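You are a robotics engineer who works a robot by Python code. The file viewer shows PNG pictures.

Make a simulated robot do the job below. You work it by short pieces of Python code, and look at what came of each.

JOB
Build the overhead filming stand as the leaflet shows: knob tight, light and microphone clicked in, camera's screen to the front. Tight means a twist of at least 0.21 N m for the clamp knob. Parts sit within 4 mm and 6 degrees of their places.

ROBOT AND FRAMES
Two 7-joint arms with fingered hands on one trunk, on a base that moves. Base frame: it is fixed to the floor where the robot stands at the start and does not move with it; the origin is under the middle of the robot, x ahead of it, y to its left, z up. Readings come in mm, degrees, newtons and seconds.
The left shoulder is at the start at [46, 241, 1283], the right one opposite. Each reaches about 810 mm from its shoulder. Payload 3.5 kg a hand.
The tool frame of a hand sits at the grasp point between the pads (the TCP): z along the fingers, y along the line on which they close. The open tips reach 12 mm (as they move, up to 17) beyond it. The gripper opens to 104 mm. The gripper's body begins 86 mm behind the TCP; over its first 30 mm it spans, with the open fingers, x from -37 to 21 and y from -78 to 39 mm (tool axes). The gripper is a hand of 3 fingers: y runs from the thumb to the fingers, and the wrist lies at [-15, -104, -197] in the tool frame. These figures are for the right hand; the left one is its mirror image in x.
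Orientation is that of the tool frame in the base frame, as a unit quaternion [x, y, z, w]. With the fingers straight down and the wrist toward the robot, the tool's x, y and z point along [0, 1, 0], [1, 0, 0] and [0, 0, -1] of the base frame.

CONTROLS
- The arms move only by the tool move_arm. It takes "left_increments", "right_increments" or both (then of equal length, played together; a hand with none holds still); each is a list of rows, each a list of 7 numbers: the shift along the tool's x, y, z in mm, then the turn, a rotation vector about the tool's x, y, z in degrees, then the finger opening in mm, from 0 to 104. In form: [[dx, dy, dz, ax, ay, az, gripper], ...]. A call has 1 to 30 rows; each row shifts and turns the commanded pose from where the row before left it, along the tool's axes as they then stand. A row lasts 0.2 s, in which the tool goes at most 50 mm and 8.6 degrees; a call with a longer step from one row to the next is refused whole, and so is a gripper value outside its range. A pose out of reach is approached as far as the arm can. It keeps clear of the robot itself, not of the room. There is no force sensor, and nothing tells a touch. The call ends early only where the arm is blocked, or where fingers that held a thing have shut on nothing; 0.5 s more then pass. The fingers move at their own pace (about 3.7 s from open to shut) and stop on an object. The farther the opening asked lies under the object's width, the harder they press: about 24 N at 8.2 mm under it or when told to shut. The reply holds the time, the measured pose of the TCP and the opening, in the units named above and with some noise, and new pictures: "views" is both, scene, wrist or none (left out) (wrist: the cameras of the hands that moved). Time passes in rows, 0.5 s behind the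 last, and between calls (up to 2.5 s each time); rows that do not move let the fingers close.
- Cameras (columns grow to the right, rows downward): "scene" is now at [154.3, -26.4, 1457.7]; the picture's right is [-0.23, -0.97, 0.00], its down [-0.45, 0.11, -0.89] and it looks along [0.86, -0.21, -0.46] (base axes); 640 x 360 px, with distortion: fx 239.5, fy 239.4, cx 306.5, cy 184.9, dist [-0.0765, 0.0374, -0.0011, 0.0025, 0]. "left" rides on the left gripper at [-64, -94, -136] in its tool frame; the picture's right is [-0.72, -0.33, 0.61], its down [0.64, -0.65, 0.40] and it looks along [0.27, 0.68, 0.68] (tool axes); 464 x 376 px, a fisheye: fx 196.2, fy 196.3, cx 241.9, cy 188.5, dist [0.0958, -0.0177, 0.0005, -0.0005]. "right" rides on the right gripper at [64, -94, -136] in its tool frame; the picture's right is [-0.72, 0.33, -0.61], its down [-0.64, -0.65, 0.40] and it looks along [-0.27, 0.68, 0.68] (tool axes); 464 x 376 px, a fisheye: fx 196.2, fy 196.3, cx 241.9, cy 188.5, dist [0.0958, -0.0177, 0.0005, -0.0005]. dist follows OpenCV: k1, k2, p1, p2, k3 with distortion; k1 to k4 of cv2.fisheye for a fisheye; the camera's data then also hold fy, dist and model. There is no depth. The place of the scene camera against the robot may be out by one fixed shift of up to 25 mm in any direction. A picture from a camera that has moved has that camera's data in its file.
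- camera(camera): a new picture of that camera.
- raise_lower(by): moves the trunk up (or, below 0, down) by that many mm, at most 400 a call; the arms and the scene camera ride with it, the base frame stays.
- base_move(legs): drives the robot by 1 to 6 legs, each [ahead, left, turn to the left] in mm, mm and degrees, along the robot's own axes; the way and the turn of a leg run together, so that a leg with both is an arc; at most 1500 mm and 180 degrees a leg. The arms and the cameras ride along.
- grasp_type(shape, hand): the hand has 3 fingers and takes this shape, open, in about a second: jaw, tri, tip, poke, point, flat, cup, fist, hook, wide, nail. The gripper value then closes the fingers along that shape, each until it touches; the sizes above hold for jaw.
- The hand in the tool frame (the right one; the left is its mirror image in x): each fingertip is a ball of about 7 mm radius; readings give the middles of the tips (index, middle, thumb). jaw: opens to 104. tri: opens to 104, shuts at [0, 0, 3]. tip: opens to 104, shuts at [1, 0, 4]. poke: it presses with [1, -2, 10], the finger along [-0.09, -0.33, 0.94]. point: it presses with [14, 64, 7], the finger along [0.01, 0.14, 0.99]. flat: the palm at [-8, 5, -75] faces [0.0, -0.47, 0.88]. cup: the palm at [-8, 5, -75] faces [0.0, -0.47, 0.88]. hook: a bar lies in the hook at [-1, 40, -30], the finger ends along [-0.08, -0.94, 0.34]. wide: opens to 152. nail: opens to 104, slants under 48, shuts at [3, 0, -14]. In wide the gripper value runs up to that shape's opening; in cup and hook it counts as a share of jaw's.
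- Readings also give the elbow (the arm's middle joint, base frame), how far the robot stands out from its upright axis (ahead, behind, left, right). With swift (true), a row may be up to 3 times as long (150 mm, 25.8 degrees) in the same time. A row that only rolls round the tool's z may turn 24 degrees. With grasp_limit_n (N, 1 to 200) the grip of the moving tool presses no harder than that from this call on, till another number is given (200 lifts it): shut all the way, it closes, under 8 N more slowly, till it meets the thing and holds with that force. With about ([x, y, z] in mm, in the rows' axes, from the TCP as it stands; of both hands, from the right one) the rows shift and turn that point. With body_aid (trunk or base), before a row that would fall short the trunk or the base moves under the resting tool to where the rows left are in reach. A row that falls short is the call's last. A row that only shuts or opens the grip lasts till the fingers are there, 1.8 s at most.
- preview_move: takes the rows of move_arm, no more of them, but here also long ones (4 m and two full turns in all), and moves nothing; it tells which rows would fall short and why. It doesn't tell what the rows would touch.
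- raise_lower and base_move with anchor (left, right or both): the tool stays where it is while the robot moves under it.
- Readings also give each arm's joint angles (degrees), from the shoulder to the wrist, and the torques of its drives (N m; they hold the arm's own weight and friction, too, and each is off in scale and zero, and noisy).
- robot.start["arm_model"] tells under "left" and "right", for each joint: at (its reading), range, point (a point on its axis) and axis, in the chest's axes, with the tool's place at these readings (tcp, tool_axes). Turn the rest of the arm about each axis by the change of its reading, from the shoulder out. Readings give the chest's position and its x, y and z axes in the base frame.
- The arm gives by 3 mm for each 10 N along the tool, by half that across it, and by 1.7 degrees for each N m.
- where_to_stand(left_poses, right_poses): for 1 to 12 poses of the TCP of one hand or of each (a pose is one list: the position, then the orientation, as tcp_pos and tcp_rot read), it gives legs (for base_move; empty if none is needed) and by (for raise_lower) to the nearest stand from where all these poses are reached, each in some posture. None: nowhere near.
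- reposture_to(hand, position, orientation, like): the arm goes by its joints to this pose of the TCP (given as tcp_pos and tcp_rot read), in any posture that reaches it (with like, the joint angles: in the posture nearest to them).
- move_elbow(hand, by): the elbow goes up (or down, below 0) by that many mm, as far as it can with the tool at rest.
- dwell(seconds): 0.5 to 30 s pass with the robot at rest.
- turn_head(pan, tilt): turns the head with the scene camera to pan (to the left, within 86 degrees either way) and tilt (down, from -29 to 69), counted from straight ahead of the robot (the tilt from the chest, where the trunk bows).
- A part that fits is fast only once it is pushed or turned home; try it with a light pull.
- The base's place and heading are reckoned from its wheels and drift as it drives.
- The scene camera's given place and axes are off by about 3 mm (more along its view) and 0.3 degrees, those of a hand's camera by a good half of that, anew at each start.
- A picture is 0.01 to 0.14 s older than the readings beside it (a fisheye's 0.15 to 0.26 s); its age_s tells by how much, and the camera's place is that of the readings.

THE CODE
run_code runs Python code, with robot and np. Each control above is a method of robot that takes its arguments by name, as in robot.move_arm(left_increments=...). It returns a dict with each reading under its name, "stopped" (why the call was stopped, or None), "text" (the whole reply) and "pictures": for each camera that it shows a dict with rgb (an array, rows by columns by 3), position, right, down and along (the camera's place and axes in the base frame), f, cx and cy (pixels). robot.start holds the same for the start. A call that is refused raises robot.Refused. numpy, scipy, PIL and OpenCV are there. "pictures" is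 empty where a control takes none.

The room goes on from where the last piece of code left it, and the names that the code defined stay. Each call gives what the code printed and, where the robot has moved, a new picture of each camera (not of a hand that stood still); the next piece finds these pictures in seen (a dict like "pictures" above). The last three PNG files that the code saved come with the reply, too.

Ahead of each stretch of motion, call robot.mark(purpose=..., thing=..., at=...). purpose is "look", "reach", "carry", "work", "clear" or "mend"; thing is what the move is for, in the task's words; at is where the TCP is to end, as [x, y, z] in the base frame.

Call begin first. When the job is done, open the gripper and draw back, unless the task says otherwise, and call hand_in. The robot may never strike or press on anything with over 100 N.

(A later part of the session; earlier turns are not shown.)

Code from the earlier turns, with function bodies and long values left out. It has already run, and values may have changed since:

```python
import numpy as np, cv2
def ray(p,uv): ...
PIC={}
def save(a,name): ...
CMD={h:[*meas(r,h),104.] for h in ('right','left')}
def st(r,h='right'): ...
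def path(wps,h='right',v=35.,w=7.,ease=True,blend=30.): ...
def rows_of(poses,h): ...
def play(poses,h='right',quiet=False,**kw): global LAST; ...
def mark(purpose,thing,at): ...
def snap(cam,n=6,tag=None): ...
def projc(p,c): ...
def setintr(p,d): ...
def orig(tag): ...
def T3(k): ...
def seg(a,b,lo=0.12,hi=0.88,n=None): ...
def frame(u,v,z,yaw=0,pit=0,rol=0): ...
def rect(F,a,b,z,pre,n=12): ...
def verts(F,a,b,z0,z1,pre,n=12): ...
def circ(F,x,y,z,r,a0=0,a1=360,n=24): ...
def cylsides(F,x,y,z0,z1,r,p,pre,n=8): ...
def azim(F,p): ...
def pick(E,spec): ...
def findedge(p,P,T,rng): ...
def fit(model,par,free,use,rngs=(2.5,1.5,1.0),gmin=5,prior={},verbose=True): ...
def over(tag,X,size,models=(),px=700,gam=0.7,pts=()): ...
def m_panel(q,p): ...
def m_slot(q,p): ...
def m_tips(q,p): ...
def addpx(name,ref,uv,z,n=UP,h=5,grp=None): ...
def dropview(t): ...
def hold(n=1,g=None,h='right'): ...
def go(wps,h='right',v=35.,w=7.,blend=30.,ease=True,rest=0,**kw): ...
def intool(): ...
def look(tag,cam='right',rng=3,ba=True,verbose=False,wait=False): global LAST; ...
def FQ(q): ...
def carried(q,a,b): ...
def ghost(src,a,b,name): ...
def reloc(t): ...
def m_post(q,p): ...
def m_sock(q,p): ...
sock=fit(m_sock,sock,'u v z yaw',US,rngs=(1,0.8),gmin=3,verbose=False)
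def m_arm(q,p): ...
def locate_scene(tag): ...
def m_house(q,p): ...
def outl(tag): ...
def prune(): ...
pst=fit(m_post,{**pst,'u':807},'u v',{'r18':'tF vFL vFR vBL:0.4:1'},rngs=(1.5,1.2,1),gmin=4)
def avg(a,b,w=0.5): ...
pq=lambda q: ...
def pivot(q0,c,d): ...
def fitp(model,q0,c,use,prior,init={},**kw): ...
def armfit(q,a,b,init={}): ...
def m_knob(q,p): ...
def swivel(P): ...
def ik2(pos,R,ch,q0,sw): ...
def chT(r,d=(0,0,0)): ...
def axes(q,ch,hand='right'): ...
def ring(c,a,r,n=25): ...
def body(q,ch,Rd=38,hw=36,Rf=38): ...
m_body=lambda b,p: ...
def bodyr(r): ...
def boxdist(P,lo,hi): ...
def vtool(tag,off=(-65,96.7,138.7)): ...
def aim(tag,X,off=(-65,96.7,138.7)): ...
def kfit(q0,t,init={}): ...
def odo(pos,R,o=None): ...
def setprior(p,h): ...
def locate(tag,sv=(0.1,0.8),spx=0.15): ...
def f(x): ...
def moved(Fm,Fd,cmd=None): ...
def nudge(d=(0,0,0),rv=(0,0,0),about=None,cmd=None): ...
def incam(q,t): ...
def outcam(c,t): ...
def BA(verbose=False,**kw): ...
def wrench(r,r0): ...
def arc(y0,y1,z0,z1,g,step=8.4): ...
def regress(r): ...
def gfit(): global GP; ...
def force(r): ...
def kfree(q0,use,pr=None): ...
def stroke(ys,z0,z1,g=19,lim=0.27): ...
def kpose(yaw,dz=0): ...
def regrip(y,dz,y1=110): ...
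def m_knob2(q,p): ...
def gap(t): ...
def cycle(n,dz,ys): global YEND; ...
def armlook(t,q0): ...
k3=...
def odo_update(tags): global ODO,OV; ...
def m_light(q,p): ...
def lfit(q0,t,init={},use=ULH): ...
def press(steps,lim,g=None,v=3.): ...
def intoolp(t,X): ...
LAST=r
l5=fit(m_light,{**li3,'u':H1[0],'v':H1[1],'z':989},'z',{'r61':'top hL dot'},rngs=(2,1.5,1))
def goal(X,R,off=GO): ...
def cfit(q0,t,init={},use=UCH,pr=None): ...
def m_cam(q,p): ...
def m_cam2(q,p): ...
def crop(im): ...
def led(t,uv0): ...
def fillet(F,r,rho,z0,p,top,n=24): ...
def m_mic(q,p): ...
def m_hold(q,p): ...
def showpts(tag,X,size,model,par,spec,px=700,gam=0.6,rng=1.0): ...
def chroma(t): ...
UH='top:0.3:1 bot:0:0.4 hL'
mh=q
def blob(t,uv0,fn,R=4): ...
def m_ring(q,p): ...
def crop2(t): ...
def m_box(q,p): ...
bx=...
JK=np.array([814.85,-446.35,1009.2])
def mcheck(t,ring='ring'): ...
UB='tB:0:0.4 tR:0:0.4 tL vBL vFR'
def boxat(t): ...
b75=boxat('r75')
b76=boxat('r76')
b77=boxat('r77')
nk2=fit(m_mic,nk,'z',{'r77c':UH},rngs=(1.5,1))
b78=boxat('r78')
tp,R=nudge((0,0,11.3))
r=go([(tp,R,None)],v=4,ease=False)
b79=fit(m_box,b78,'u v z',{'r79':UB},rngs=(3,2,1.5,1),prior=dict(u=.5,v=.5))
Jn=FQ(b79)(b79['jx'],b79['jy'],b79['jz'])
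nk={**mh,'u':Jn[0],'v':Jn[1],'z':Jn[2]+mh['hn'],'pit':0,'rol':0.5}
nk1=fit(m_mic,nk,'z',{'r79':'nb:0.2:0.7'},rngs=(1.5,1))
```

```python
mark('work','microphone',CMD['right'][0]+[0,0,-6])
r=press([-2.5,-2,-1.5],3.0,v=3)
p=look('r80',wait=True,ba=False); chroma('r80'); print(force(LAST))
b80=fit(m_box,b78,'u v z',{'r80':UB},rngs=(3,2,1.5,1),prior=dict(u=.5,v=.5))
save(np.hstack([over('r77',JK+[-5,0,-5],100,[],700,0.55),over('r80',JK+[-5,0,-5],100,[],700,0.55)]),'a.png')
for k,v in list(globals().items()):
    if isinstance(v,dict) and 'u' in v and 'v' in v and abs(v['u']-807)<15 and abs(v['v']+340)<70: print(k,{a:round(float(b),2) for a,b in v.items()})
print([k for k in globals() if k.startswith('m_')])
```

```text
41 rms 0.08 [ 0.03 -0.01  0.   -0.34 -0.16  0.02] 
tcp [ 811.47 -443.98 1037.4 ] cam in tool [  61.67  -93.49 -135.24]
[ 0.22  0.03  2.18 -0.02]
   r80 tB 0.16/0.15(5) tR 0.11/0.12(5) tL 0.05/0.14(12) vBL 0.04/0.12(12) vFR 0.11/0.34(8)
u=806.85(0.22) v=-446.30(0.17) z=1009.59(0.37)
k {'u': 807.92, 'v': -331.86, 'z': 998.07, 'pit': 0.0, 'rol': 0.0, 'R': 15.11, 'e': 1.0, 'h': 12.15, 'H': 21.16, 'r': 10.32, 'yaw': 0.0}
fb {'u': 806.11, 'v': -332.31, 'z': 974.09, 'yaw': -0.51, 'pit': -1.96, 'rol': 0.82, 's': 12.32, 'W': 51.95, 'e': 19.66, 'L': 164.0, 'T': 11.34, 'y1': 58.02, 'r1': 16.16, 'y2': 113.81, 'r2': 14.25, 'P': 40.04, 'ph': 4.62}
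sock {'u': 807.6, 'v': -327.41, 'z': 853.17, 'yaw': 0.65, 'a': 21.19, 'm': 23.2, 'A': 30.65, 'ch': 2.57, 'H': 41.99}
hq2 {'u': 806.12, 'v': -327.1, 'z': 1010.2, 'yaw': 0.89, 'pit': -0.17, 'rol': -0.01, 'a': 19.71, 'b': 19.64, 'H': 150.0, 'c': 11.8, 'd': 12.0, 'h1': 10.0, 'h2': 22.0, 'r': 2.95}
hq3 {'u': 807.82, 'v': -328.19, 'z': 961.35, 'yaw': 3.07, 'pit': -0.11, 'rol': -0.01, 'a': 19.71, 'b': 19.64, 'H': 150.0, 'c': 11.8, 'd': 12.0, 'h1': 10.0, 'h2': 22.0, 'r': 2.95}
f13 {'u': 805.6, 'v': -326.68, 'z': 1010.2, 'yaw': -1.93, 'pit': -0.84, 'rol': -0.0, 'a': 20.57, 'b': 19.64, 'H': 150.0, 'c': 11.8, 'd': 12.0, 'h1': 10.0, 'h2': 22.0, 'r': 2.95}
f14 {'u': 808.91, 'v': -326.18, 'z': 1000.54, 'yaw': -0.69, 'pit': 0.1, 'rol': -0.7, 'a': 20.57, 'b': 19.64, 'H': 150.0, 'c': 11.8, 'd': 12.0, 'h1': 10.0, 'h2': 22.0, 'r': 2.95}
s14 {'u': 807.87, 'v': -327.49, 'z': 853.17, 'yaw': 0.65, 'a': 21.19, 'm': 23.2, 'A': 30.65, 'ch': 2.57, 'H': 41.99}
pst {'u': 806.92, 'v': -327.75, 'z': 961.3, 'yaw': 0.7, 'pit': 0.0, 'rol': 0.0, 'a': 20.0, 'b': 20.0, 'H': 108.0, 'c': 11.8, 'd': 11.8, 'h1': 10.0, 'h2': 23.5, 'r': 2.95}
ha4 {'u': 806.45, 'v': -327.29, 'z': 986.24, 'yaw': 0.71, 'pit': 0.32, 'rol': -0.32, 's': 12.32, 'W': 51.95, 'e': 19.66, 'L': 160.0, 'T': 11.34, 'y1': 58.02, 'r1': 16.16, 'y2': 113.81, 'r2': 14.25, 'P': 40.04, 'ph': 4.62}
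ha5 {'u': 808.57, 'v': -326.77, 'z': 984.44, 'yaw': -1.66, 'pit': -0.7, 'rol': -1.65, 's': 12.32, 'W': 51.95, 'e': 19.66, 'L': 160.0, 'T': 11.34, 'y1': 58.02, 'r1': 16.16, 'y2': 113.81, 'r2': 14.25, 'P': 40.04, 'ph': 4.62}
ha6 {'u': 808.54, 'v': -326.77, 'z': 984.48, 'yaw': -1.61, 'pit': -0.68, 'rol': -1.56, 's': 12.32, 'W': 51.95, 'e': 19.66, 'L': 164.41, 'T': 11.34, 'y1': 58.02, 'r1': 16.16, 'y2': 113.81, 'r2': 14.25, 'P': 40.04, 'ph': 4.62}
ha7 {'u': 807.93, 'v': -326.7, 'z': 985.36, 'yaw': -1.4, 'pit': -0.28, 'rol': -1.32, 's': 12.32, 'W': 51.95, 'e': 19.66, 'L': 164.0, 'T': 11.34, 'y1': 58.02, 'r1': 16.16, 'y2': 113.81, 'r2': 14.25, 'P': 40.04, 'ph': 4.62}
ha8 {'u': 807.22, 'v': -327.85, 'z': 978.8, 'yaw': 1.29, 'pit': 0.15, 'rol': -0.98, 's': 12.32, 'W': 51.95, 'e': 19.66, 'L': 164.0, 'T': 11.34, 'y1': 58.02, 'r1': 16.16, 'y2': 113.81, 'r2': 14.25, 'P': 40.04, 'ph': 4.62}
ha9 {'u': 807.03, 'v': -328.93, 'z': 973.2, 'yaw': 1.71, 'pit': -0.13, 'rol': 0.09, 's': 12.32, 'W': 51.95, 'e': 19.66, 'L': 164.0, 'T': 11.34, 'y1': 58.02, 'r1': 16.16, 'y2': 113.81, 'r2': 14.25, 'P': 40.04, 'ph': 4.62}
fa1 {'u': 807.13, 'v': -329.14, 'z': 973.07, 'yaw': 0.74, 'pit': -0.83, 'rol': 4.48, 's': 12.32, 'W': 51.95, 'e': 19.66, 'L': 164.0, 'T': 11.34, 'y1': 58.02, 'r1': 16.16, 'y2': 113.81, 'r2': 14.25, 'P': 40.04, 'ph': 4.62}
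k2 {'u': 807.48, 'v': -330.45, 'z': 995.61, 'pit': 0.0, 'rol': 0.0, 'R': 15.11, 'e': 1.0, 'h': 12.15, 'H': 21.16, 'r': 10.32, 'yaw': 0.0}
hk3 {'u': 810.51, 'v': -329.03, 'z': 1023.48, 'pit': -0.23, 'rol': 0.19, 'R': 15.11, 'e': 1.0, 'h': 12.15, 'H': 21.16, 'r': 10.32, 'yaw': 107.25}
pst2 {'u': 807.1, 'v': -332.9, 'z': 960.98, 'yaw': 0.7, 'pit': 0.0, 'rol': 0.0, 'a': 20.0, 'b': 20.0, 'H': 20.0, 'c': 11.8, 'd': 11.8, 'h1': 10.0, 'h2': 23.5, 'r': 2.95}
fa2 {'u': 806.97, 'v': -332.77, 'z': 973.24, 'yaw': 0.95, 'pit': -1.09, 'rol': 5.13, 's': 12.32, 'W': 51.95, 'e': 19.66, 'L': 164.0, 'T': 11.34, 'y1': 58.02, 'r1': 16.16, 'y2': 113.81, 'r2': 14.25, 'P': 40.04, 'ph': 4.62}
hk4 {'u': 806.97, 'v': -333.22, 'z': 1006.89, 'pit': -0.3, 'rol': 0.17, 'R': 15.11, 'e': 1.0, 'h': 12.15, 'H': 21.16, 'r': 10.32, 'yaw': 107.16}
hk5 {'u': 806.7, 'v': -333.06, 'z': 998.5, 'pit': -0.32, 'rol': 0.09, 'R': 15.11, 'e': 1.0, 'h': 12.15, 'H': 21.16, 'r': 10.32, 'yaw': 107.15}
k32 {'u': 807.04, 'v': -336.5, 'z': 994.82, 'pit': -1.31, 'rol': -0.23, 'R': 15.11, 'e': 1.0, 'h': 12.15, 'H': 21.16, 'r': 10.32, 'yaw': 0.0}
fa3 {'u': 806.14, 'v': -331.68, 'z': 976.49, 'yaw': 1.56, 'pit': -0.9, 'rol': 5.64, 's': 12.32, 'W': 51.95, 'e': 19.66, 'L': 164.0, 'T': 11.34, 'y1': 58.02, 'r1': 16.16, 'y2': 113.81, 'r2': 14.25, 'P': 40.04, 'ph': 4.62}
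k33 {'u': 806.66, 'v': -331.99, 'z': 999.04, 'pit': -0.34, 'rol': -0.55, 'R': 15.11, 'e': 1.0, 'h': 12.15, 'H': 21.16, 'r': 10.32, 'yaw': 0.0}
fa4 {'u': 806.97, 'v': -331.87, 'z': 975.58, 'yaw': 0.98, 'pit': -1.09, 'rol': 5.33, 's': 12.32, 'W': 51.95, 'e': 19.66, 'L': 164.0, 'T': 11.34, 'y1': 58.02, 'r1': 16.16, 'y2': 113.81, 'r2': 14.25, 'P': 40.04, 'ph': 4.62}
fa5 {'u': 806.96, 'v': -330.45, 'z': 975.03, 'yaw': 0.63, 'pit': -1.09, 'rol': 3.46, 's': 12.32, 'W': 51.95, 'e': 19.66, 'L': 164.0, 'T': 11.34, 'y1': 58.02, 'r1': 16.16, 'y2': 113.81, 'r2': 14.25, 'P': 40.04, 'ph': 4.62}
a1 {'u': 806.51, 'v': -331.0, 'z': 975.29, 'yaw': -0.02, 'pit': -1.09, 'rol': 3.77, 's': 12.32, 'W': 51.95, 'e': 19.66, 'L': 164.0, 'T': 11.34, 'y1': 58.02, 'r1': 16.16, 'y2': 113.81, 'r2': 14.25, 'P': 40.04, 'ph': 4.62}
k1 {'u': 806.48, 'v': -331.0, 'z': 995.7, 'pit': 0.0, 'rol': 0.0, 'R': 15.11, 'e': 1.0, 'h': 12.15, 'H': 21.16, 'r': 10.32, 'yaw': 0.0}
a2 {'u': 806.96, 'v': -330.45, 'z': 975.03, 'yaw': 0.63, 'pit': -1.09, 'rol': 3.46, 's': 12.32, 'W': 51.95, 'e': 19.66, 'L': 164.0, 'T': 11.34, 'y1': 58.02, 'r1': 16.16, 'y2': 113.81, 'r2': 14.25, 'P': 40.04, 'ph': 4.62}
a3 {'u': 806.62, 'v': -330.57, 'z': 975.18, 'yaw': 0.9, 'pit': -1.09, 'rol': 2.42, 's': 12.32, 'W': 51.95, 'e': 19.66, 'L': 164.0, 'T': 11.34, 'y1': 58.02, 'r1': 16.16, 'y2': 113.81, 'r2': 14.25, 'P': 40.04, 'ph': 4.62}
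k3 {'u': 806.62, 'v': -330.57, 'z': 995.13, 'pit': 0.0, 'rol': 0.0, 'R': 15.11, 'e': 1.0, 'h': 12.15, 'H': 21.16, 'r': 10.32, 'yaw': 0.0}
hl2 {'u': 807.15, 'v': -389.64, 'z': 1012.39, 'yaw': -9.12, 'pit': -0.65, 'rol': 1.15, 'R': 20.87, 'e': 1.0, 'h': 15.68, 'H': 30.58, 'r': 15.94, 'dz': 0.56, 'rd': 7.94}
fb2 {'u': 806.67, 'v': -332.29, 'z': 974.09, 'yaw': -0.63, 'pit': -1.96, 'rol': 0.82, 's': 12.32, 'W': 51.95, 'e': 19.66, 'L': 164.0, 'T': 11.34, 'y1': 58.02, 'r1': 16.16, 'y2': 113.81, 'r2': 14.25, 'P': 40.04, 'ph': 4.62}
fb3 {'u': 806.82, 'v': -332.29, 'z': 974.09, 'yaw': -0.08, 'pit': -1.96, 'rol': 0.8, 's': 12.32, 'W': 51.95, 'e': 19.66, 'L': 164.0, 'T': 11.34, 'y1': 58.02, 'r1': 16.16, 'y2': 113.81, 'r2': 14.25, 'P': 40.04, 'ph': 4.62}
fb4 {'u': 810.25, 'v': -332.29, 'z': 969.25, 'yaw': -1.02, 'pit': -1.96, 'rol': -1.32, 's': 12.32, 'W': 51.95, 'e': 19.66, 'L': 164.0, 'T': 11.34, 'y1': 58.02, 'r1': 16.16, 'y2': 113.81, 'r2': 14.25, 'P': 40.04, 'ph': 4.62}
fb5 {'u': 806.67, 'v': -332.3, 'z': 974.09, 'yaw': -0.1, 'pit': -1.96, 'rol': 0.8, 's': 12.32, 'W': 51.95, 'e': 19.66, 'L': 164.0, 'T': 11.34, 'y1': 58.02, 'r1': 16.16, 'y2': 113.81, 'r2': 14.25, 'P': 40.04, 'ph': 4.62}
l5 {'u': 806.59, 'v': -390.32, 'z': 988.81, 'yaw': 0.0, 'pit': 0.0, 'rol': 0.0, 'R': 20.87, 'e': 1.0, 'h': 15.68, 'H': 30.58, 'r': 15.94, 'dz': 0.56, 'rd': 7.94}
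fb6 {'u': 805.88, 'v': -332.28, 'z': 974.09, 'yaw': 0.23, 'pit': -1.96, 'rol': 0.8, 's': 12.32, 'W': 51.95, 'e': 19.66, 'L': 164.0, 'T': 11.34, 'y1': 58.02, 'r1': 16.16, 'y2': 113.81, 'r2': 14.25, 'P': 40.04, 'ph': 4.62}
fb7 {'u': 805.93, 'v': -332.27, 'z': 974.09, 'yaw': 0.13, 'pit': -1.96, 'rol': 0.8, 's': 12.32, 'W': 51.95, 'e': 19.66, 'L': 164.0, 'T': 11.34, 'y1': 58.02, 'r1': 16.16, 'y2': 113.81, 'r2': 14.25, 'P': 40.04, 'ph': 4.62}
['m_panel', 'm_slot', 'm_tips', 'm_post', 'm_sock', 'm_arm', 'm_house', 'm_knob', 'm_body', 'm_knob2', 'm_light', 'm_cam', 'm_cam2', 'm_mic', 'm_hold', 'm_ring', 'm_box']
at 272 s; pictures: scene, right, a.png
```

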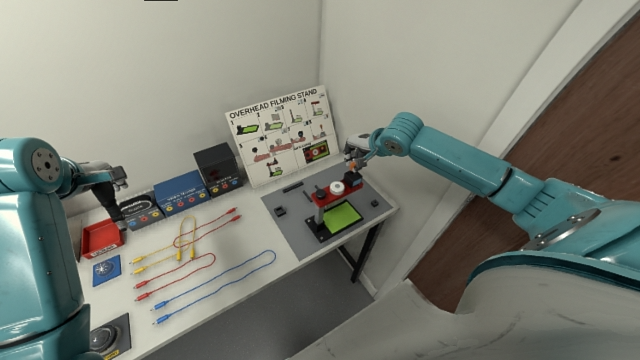

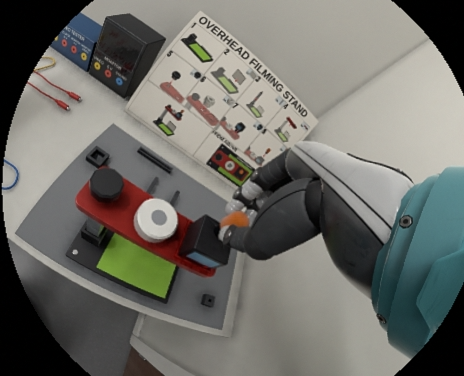

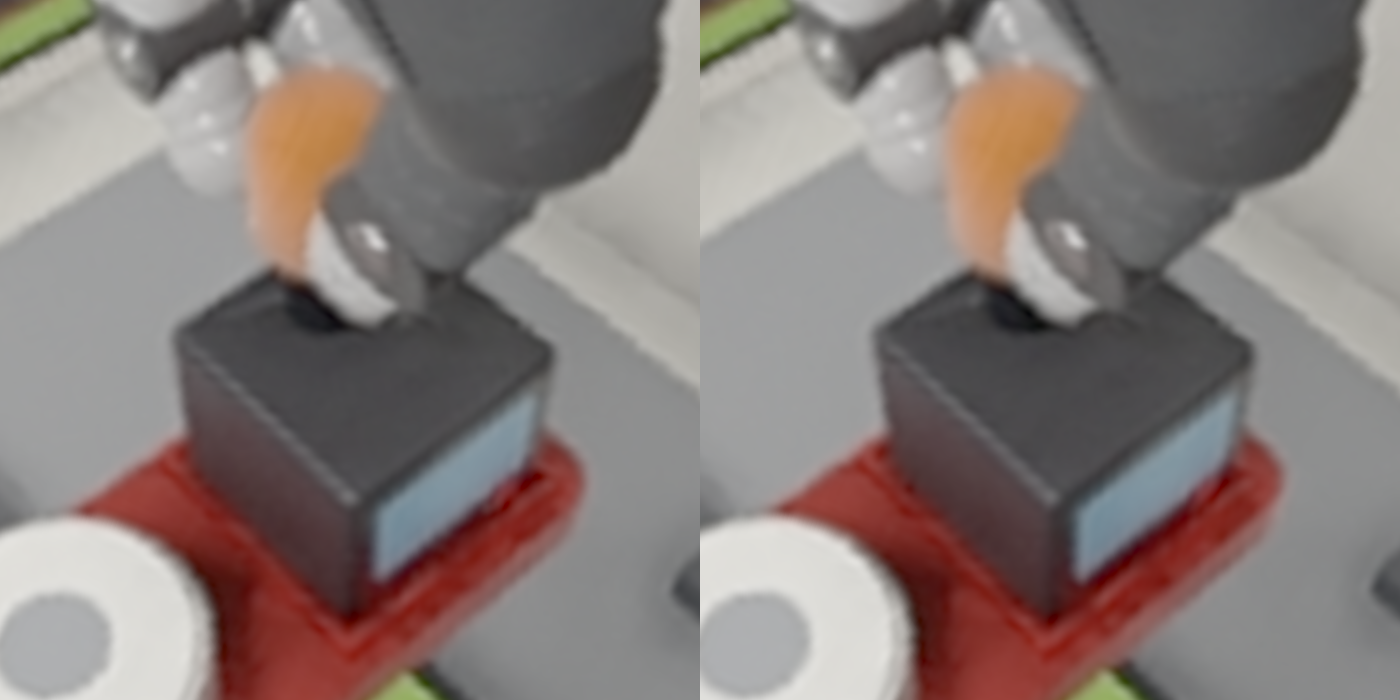

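```python
ps={**pst,'u':806.8,'v':-332,'rol':1.8}
save(np.vstack([np.hstack([over(t,[807,-335,880],190,[(m_sock,sock),(m_post,ps)],650,0.5) for t in ['r73','r70']]),np.hstack([over(t,[807,-335,880],190,[(m_sock,sock),(m_post,ps)],650,0.5) for t in ['r63','r80']])]),'a.png')
```

```text
at 272 s; pictures: a.png
```

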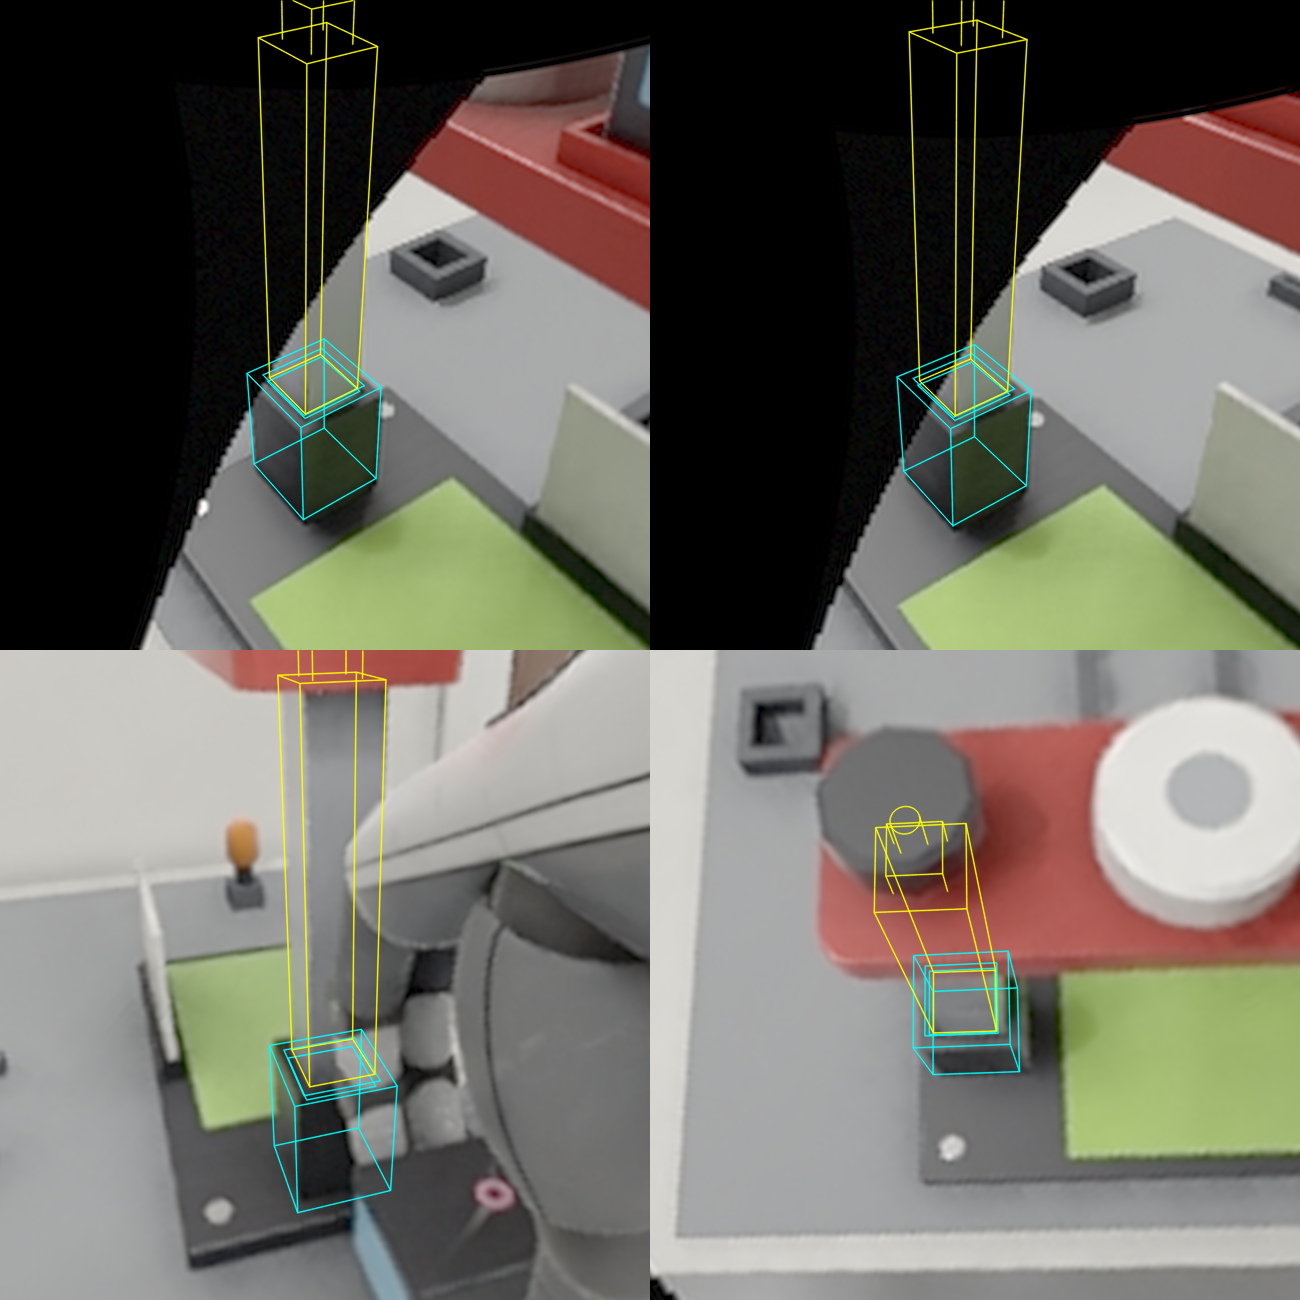

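```python
s2={**sock,'v':-330.5,'u':807.3}
s2=fit(m_sock,s2,'u v',{'r80':'oF vFL vFR','r74':'oF vFL vFR','r63':'vBL oB vBR','r62':'vBL oB vBR','r73':'vFR vBR oR bR'},rngs=(1.5,1.2,1))
tg=['r13','r18','r22','r32','r48','r55','r62','r69']
ims=[over(t,[807,-335,835],110,[(m_sock,sock),(m_sock,s2)],350,0.45) for t in tg]
ims2=[over(t,[807,-335,835],110,[],350,0.45) for t in tg]
save(np.vstack([np.hstack(ims[:4]),np.hstack(ims2[:4]),np.hstack(ims[4:]),np.hstack(ims2[4:])]),'a.png')
```

```text
r80 oF 0.31/0.07(12) vFL 0.21/0.07(12) vFR -0.23/0.22(12)
   r74 oF 0.32/0.09(12) vFL 0.27/0.04(12) vFR 0.37/0.29(9)
   r63 vBL 0.01/0.29(12) oB -0.11/0.31(11) vBR 0.14/0.22(11)
   r62 vBL -0.06/0.22(12) oB -0.10/0.22(12) vBR 0.10/0.22(11)
   r73 vFR 0.10/0.14(7) vBR -0.07/0.07(12) oR 0.28/0.10(10) bR -0.39/0.22(3)
u=806.00(0.06) v=-330.64(0.10)
at 272 s; pictures: a.png
```

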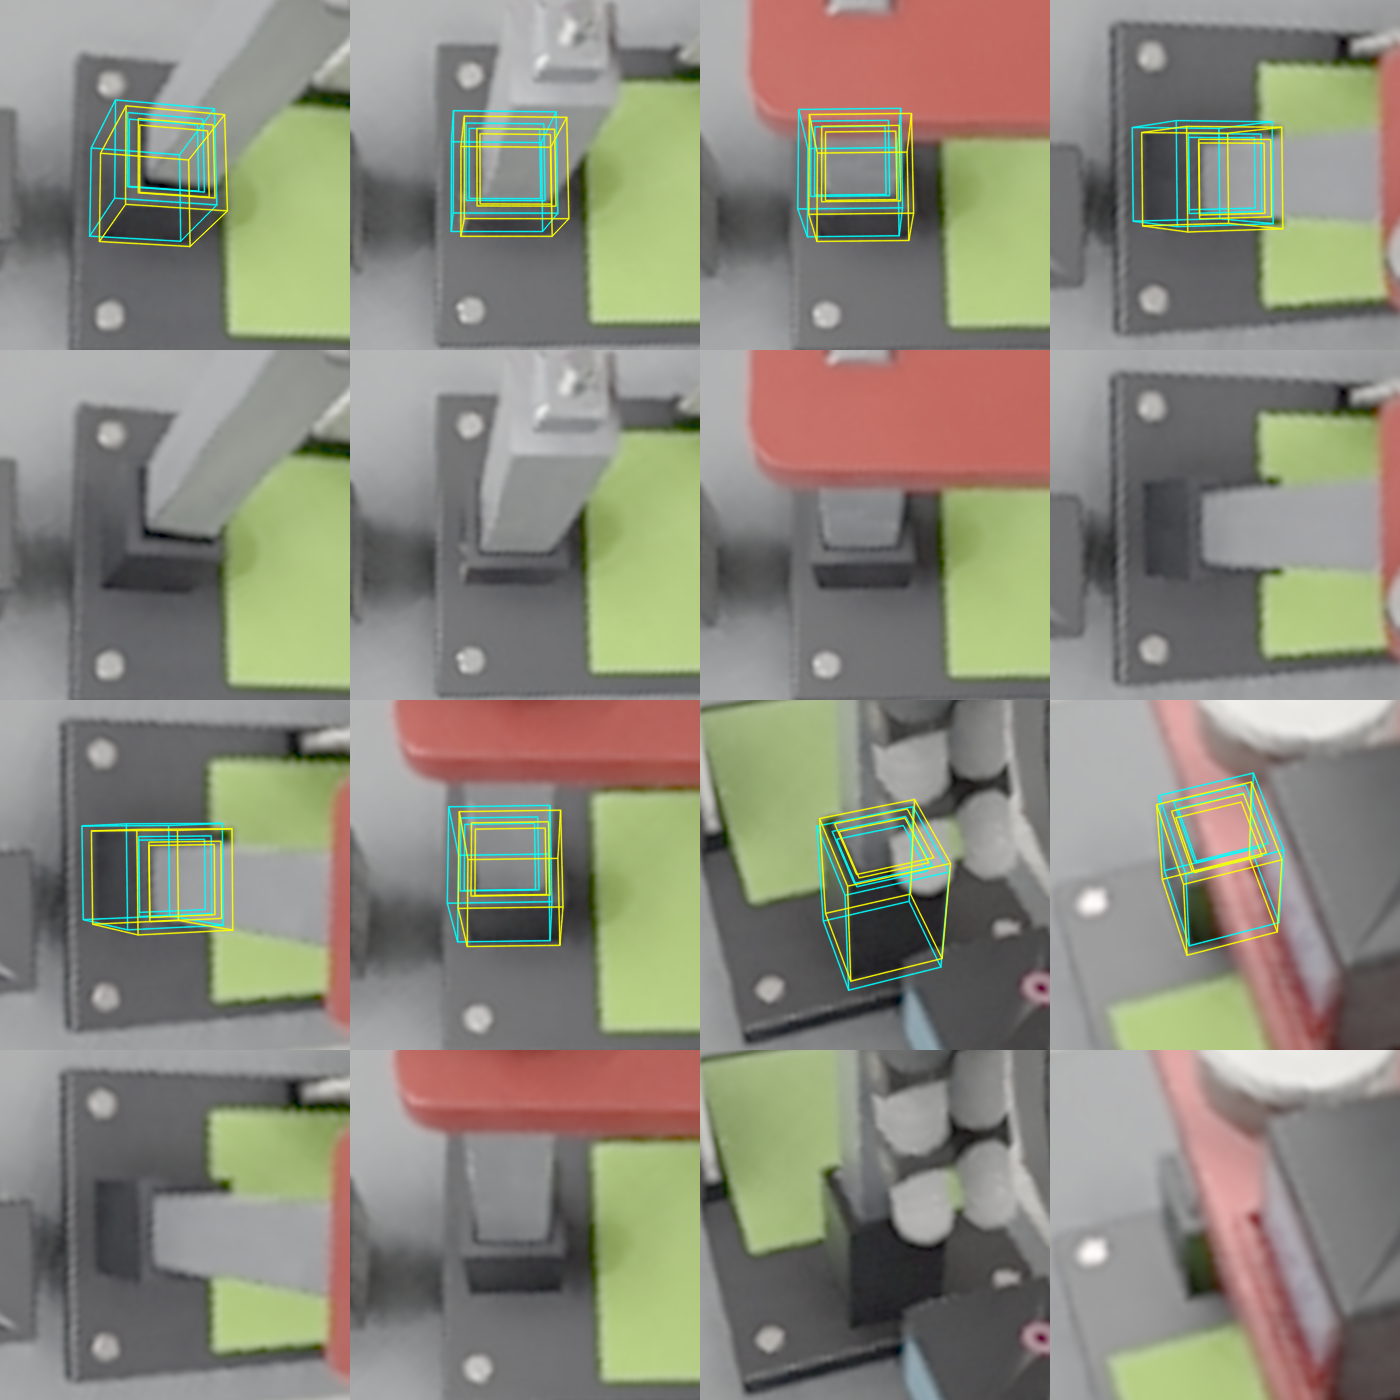

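```python
c0=CMD['right']; end=np.array([760,-440,1150.])
W=[(c0[0]+[0,0,45],c0[1],56),(end,c0[1],70)]
pr=robot.preview_move(right_increments=rows_of(path(W,'right',22.,7.,True,12.),'right')); print(pr['text'])
assert 'every row is in reach' in pr['text']
mark('clear','microphone',end)
tp=c0[0]+[0.3,0,1.2]
r=play([(tp,c0[1],44)]); print(force(r))
assert r['right_opening']>38
r=go(W,v=22,blend=12)
p=look('r81',wait=True,ba=False); chroma('r81')
save(over('r81',[807,-400,940],330,[],900,0.6),'a.png')
```

```text
every row is in reach
right fingertips at the last pose, as now bent (base frame): [[870.0, -185.0, 1148.0], [873.0, -203.0, 1149.0], [846.0, -195.0, 1149.0]]
stop: None t 272.6 tcp [ 812.  -444.3 1037.7] ypr [-8.5  3.9 -0.5] err [-0.1 -1.3  2.2] open 17.2 tips [[6.6, 16.6, 4.0], [-11.6, 14.4, 3.5], [0.4, -14.3, 2.2]]
   q [7.3, 60.3, -11.2, 108.9, 37.8, -60.3, 35.1] tau [7.38, 10.98, 4.34, 1.59, -0.09, 0.52, -0.01] elbow [ 425. -518. 1219.] out [609.0, 240.0, 296.0, 574.0] chestz 1368.9
[-1.04  0.27  1.73 -0.08]
Traceback (most recent call last):
  File "code127", line 8, in <module>
    assert r['right_opening']>38
           ^^^^^^^^^^^^^^^^^^^^^
AssertionError
at 273 s; pictures: scene, right
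```

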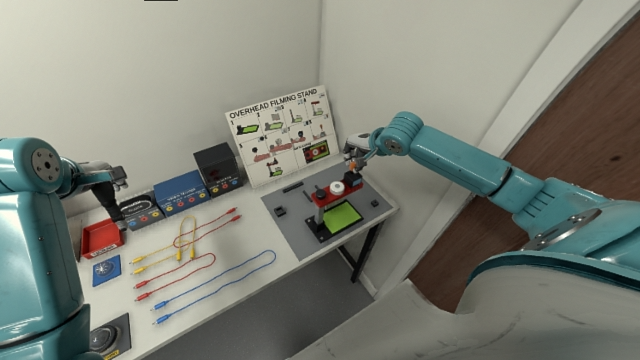

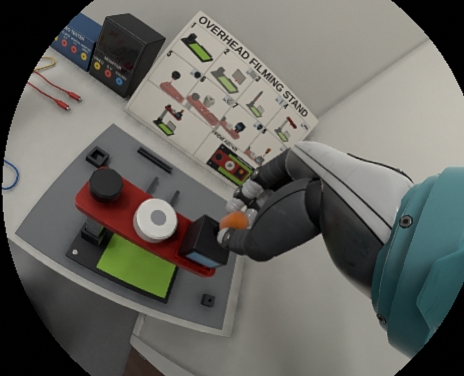

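```python
c0=CMD['right']; mark('clear','microphone',end)
r=play([(c0[0],c0[1],50)]); print(force(r))
assert r['right_opening']>38
r=go(W,v=22,blend=12)
p=look('r81',wait=True,ba=False); chroma('r81')
save(over('r81',[807,-400,940],330,[],900,0.6),'a.png')
```

```text
stop: None t 273.6 tcp [ 811.6 -444.6 1038.3] ypr [-8.5  3.9 -0.5] err [-0.5 -1.7  2.8] open 48.8 tips [[6.6, 31.4, 4.1], [-11.2, 31.5, 4.4], [0.3, -33.2, 2.5]]
   q [7.3, 60.3, -11.3, 108.9, 37.8, -60.2, 35.0] tau [7.09, 11.73, 4.64, 2.0, -0.04, 0.52, 0.06] elbow [ 425. -518. 1219.] out [609.0, 240.0, 296.0, 574.0] chestz 1369.0
[ 0.11 -0.08  0.11 -0.01]
stop: None t 275.5 tcp [ 759.9 -442.2 1149.8] ypr [-8.5  4.  -0.5] err [-0.1 -2.2 -0.2] open 71.8 tips [[6.2, 42.4, 4.2], [-10.8, 42.0, 3.9], [0.2, -43.2, 2.6]]
   q [-11.2, 72.4, 17.5, 126.7, 52.3, -71.1, 39.9] tau [5.81, 11.89, 4.47, 0.79, -0.05, 0.4, -0.01] elbow [ 391. -551. 1280.] out [609.0, 240.0, 296.0, 604.0] chestz 1369.1
r81 46 rms 0.07 [ 0.13 -0.06 -0.07 -0.28 -0.52 -0.02] 
tcp [ 760.04 -442.22 1149.6 ] cam in tool [  61.87  -94.68 -135.28]
at 276 s; pictures: scene, right, a.png
```

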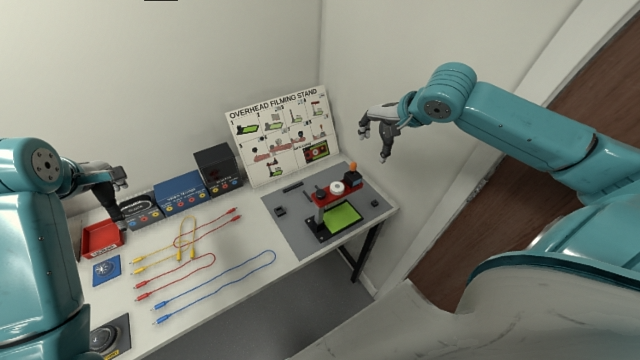

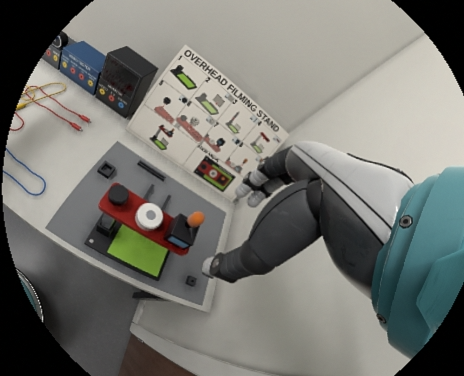

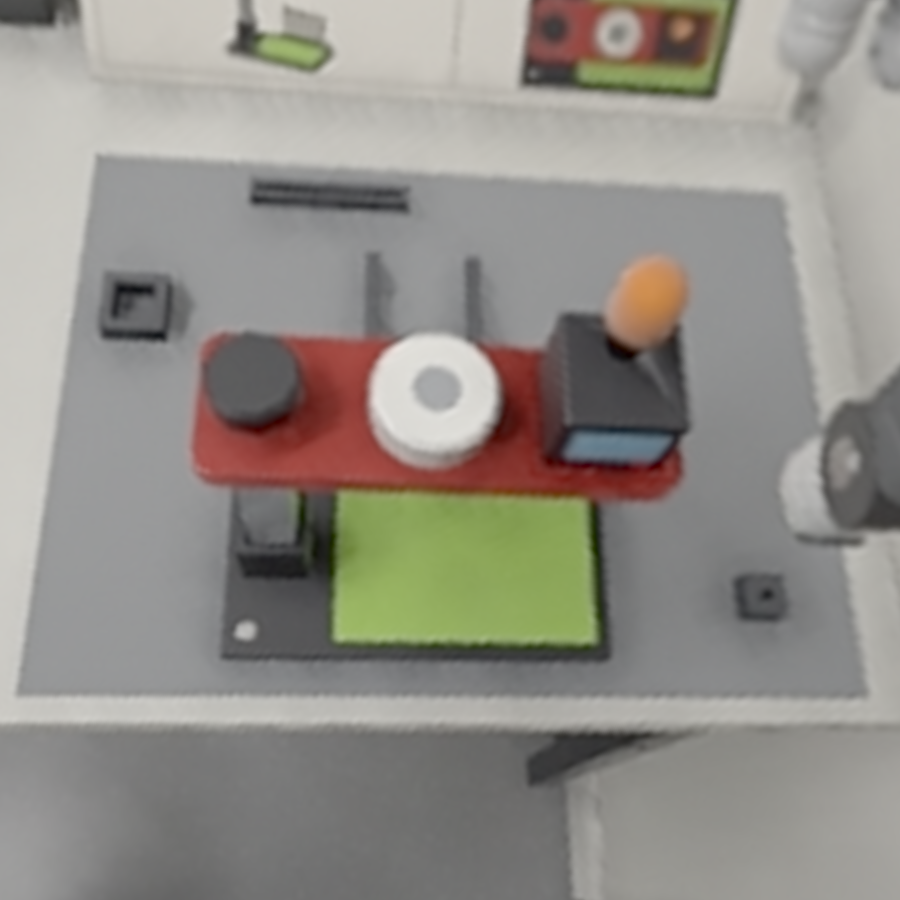

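```python
b81=fit(m_box,b80,'u v yaw',{'r81':'tB:0:0.3 tR:0:0.6 tL vBL vFR'},rngs=(1.5,1))
Jn=FQ(b81)(b81['jx'],b81['jy'],b81['jz']); nk={**mh,'u':Jn[0],'v':Jn[1]-0.5,'z':Jn[2]+mh['hn'],'pit':0,'rol':0.8}; pq(nk)
nk2=fit(m_mic,nk,'u v',{'r81c':'top bot hL hR'},rngs=(1.5,1))
kk={**k3,'u':806.4,'v':-332.6,'z':995.1}
save(np.hstack([over('r81',[807,-400,995],190,[(m_box,b81),(m_mic,nk),(m_light,l5),(m_knob,kk)],700,0.6),over('r73',[830,-400,840],190,[],700,0.6)]),'a.png')
o,d=ray(PIC['r74'],(213,110)); 
save(over('r74',o+d*440,400,[],1000,0.8),'b.png')
ps_=snap('scene',8,'s9')
save(over('s9',[807,-400,900],420,[],800,0.8),'c.png')
```

```text
r81 tB 0.16/0.07(4) tR -0.02/0.07(8) tL -0.08/0.51(10) vBL -0.14/0.10(11) vFR 0.19/0.20(12)
u=807.18(0.24) v=-446.45(0.13) yaw=-0.43(0.66)
{'u': 815.64, 'v': -447.31, 'z': 1048.12, 'yaw': -0.01, 'pit': 0.0, 'rol': 0.8}
   r81c top 0.44/0.10(24) bot 0.39/0.21(24) hL 0.39/0.00(6) hR -0.26/0.08(6)
u=815.84(0.18) v=-446.82(0.16)
at 276 s; pictures: a.png, b.png, c.png
```

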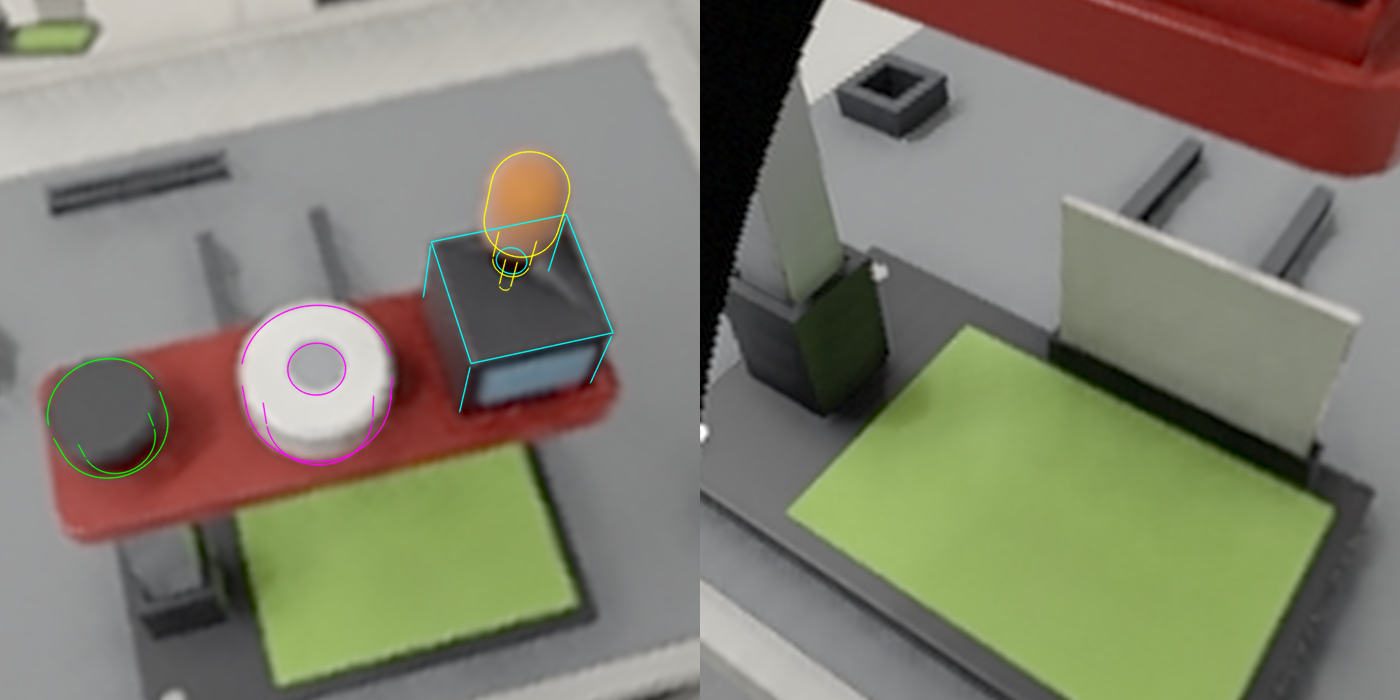

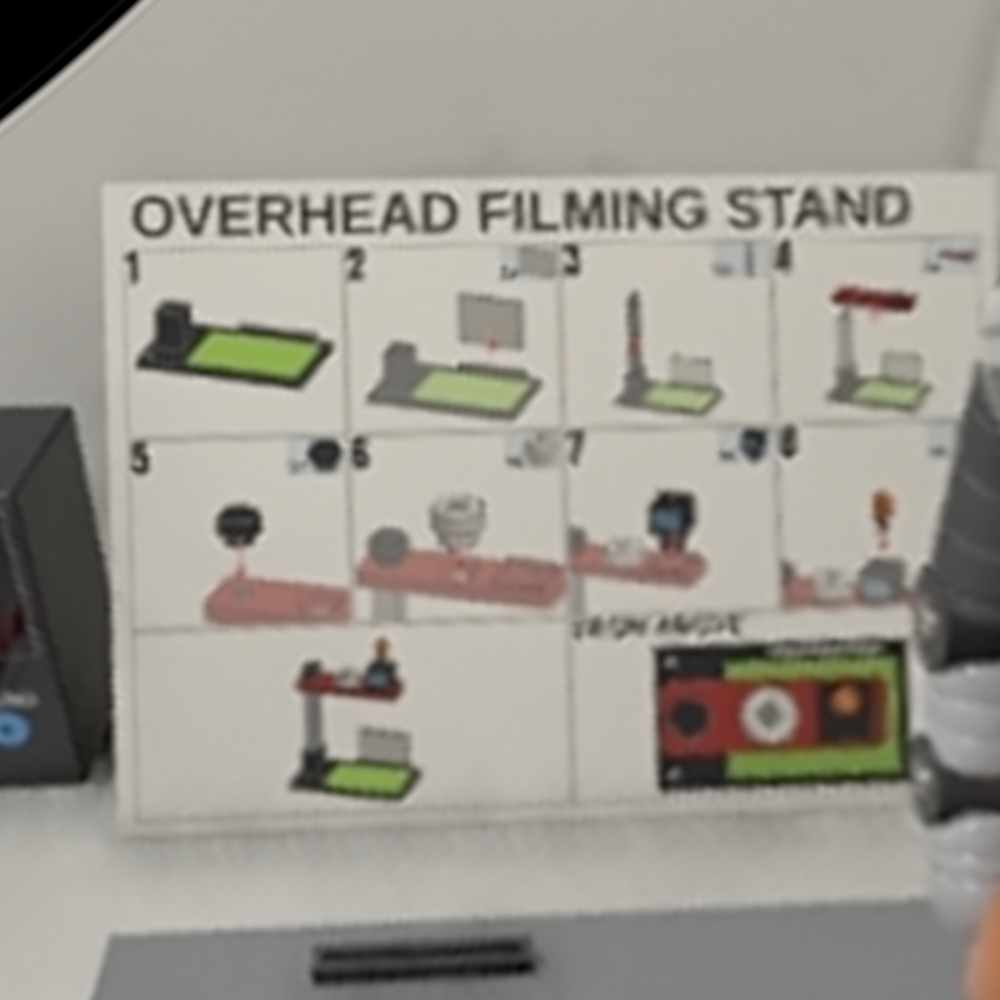

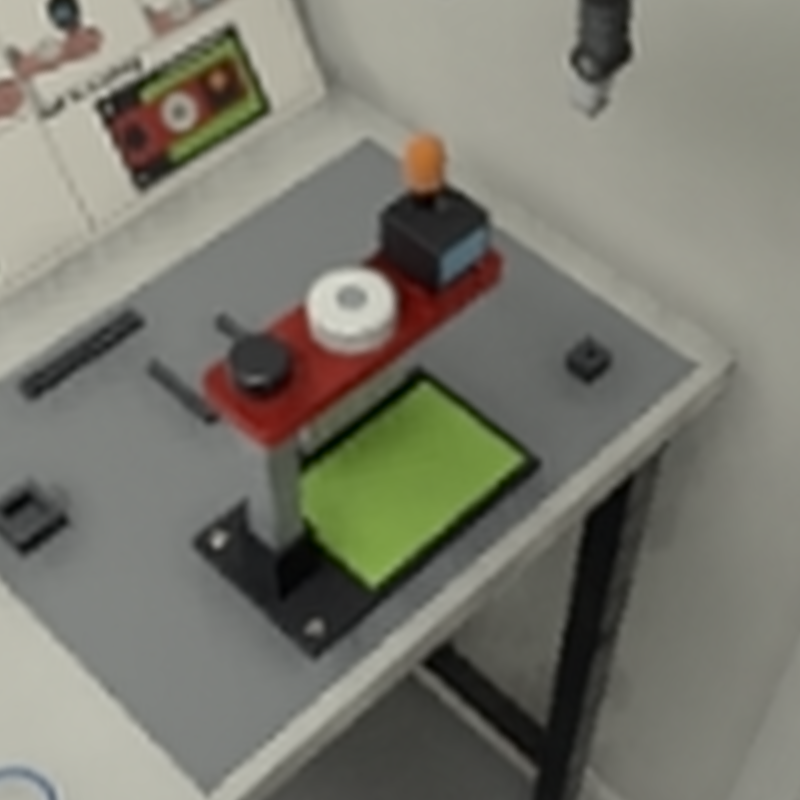

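Request:
hand_in()

```text
Handed in.
```

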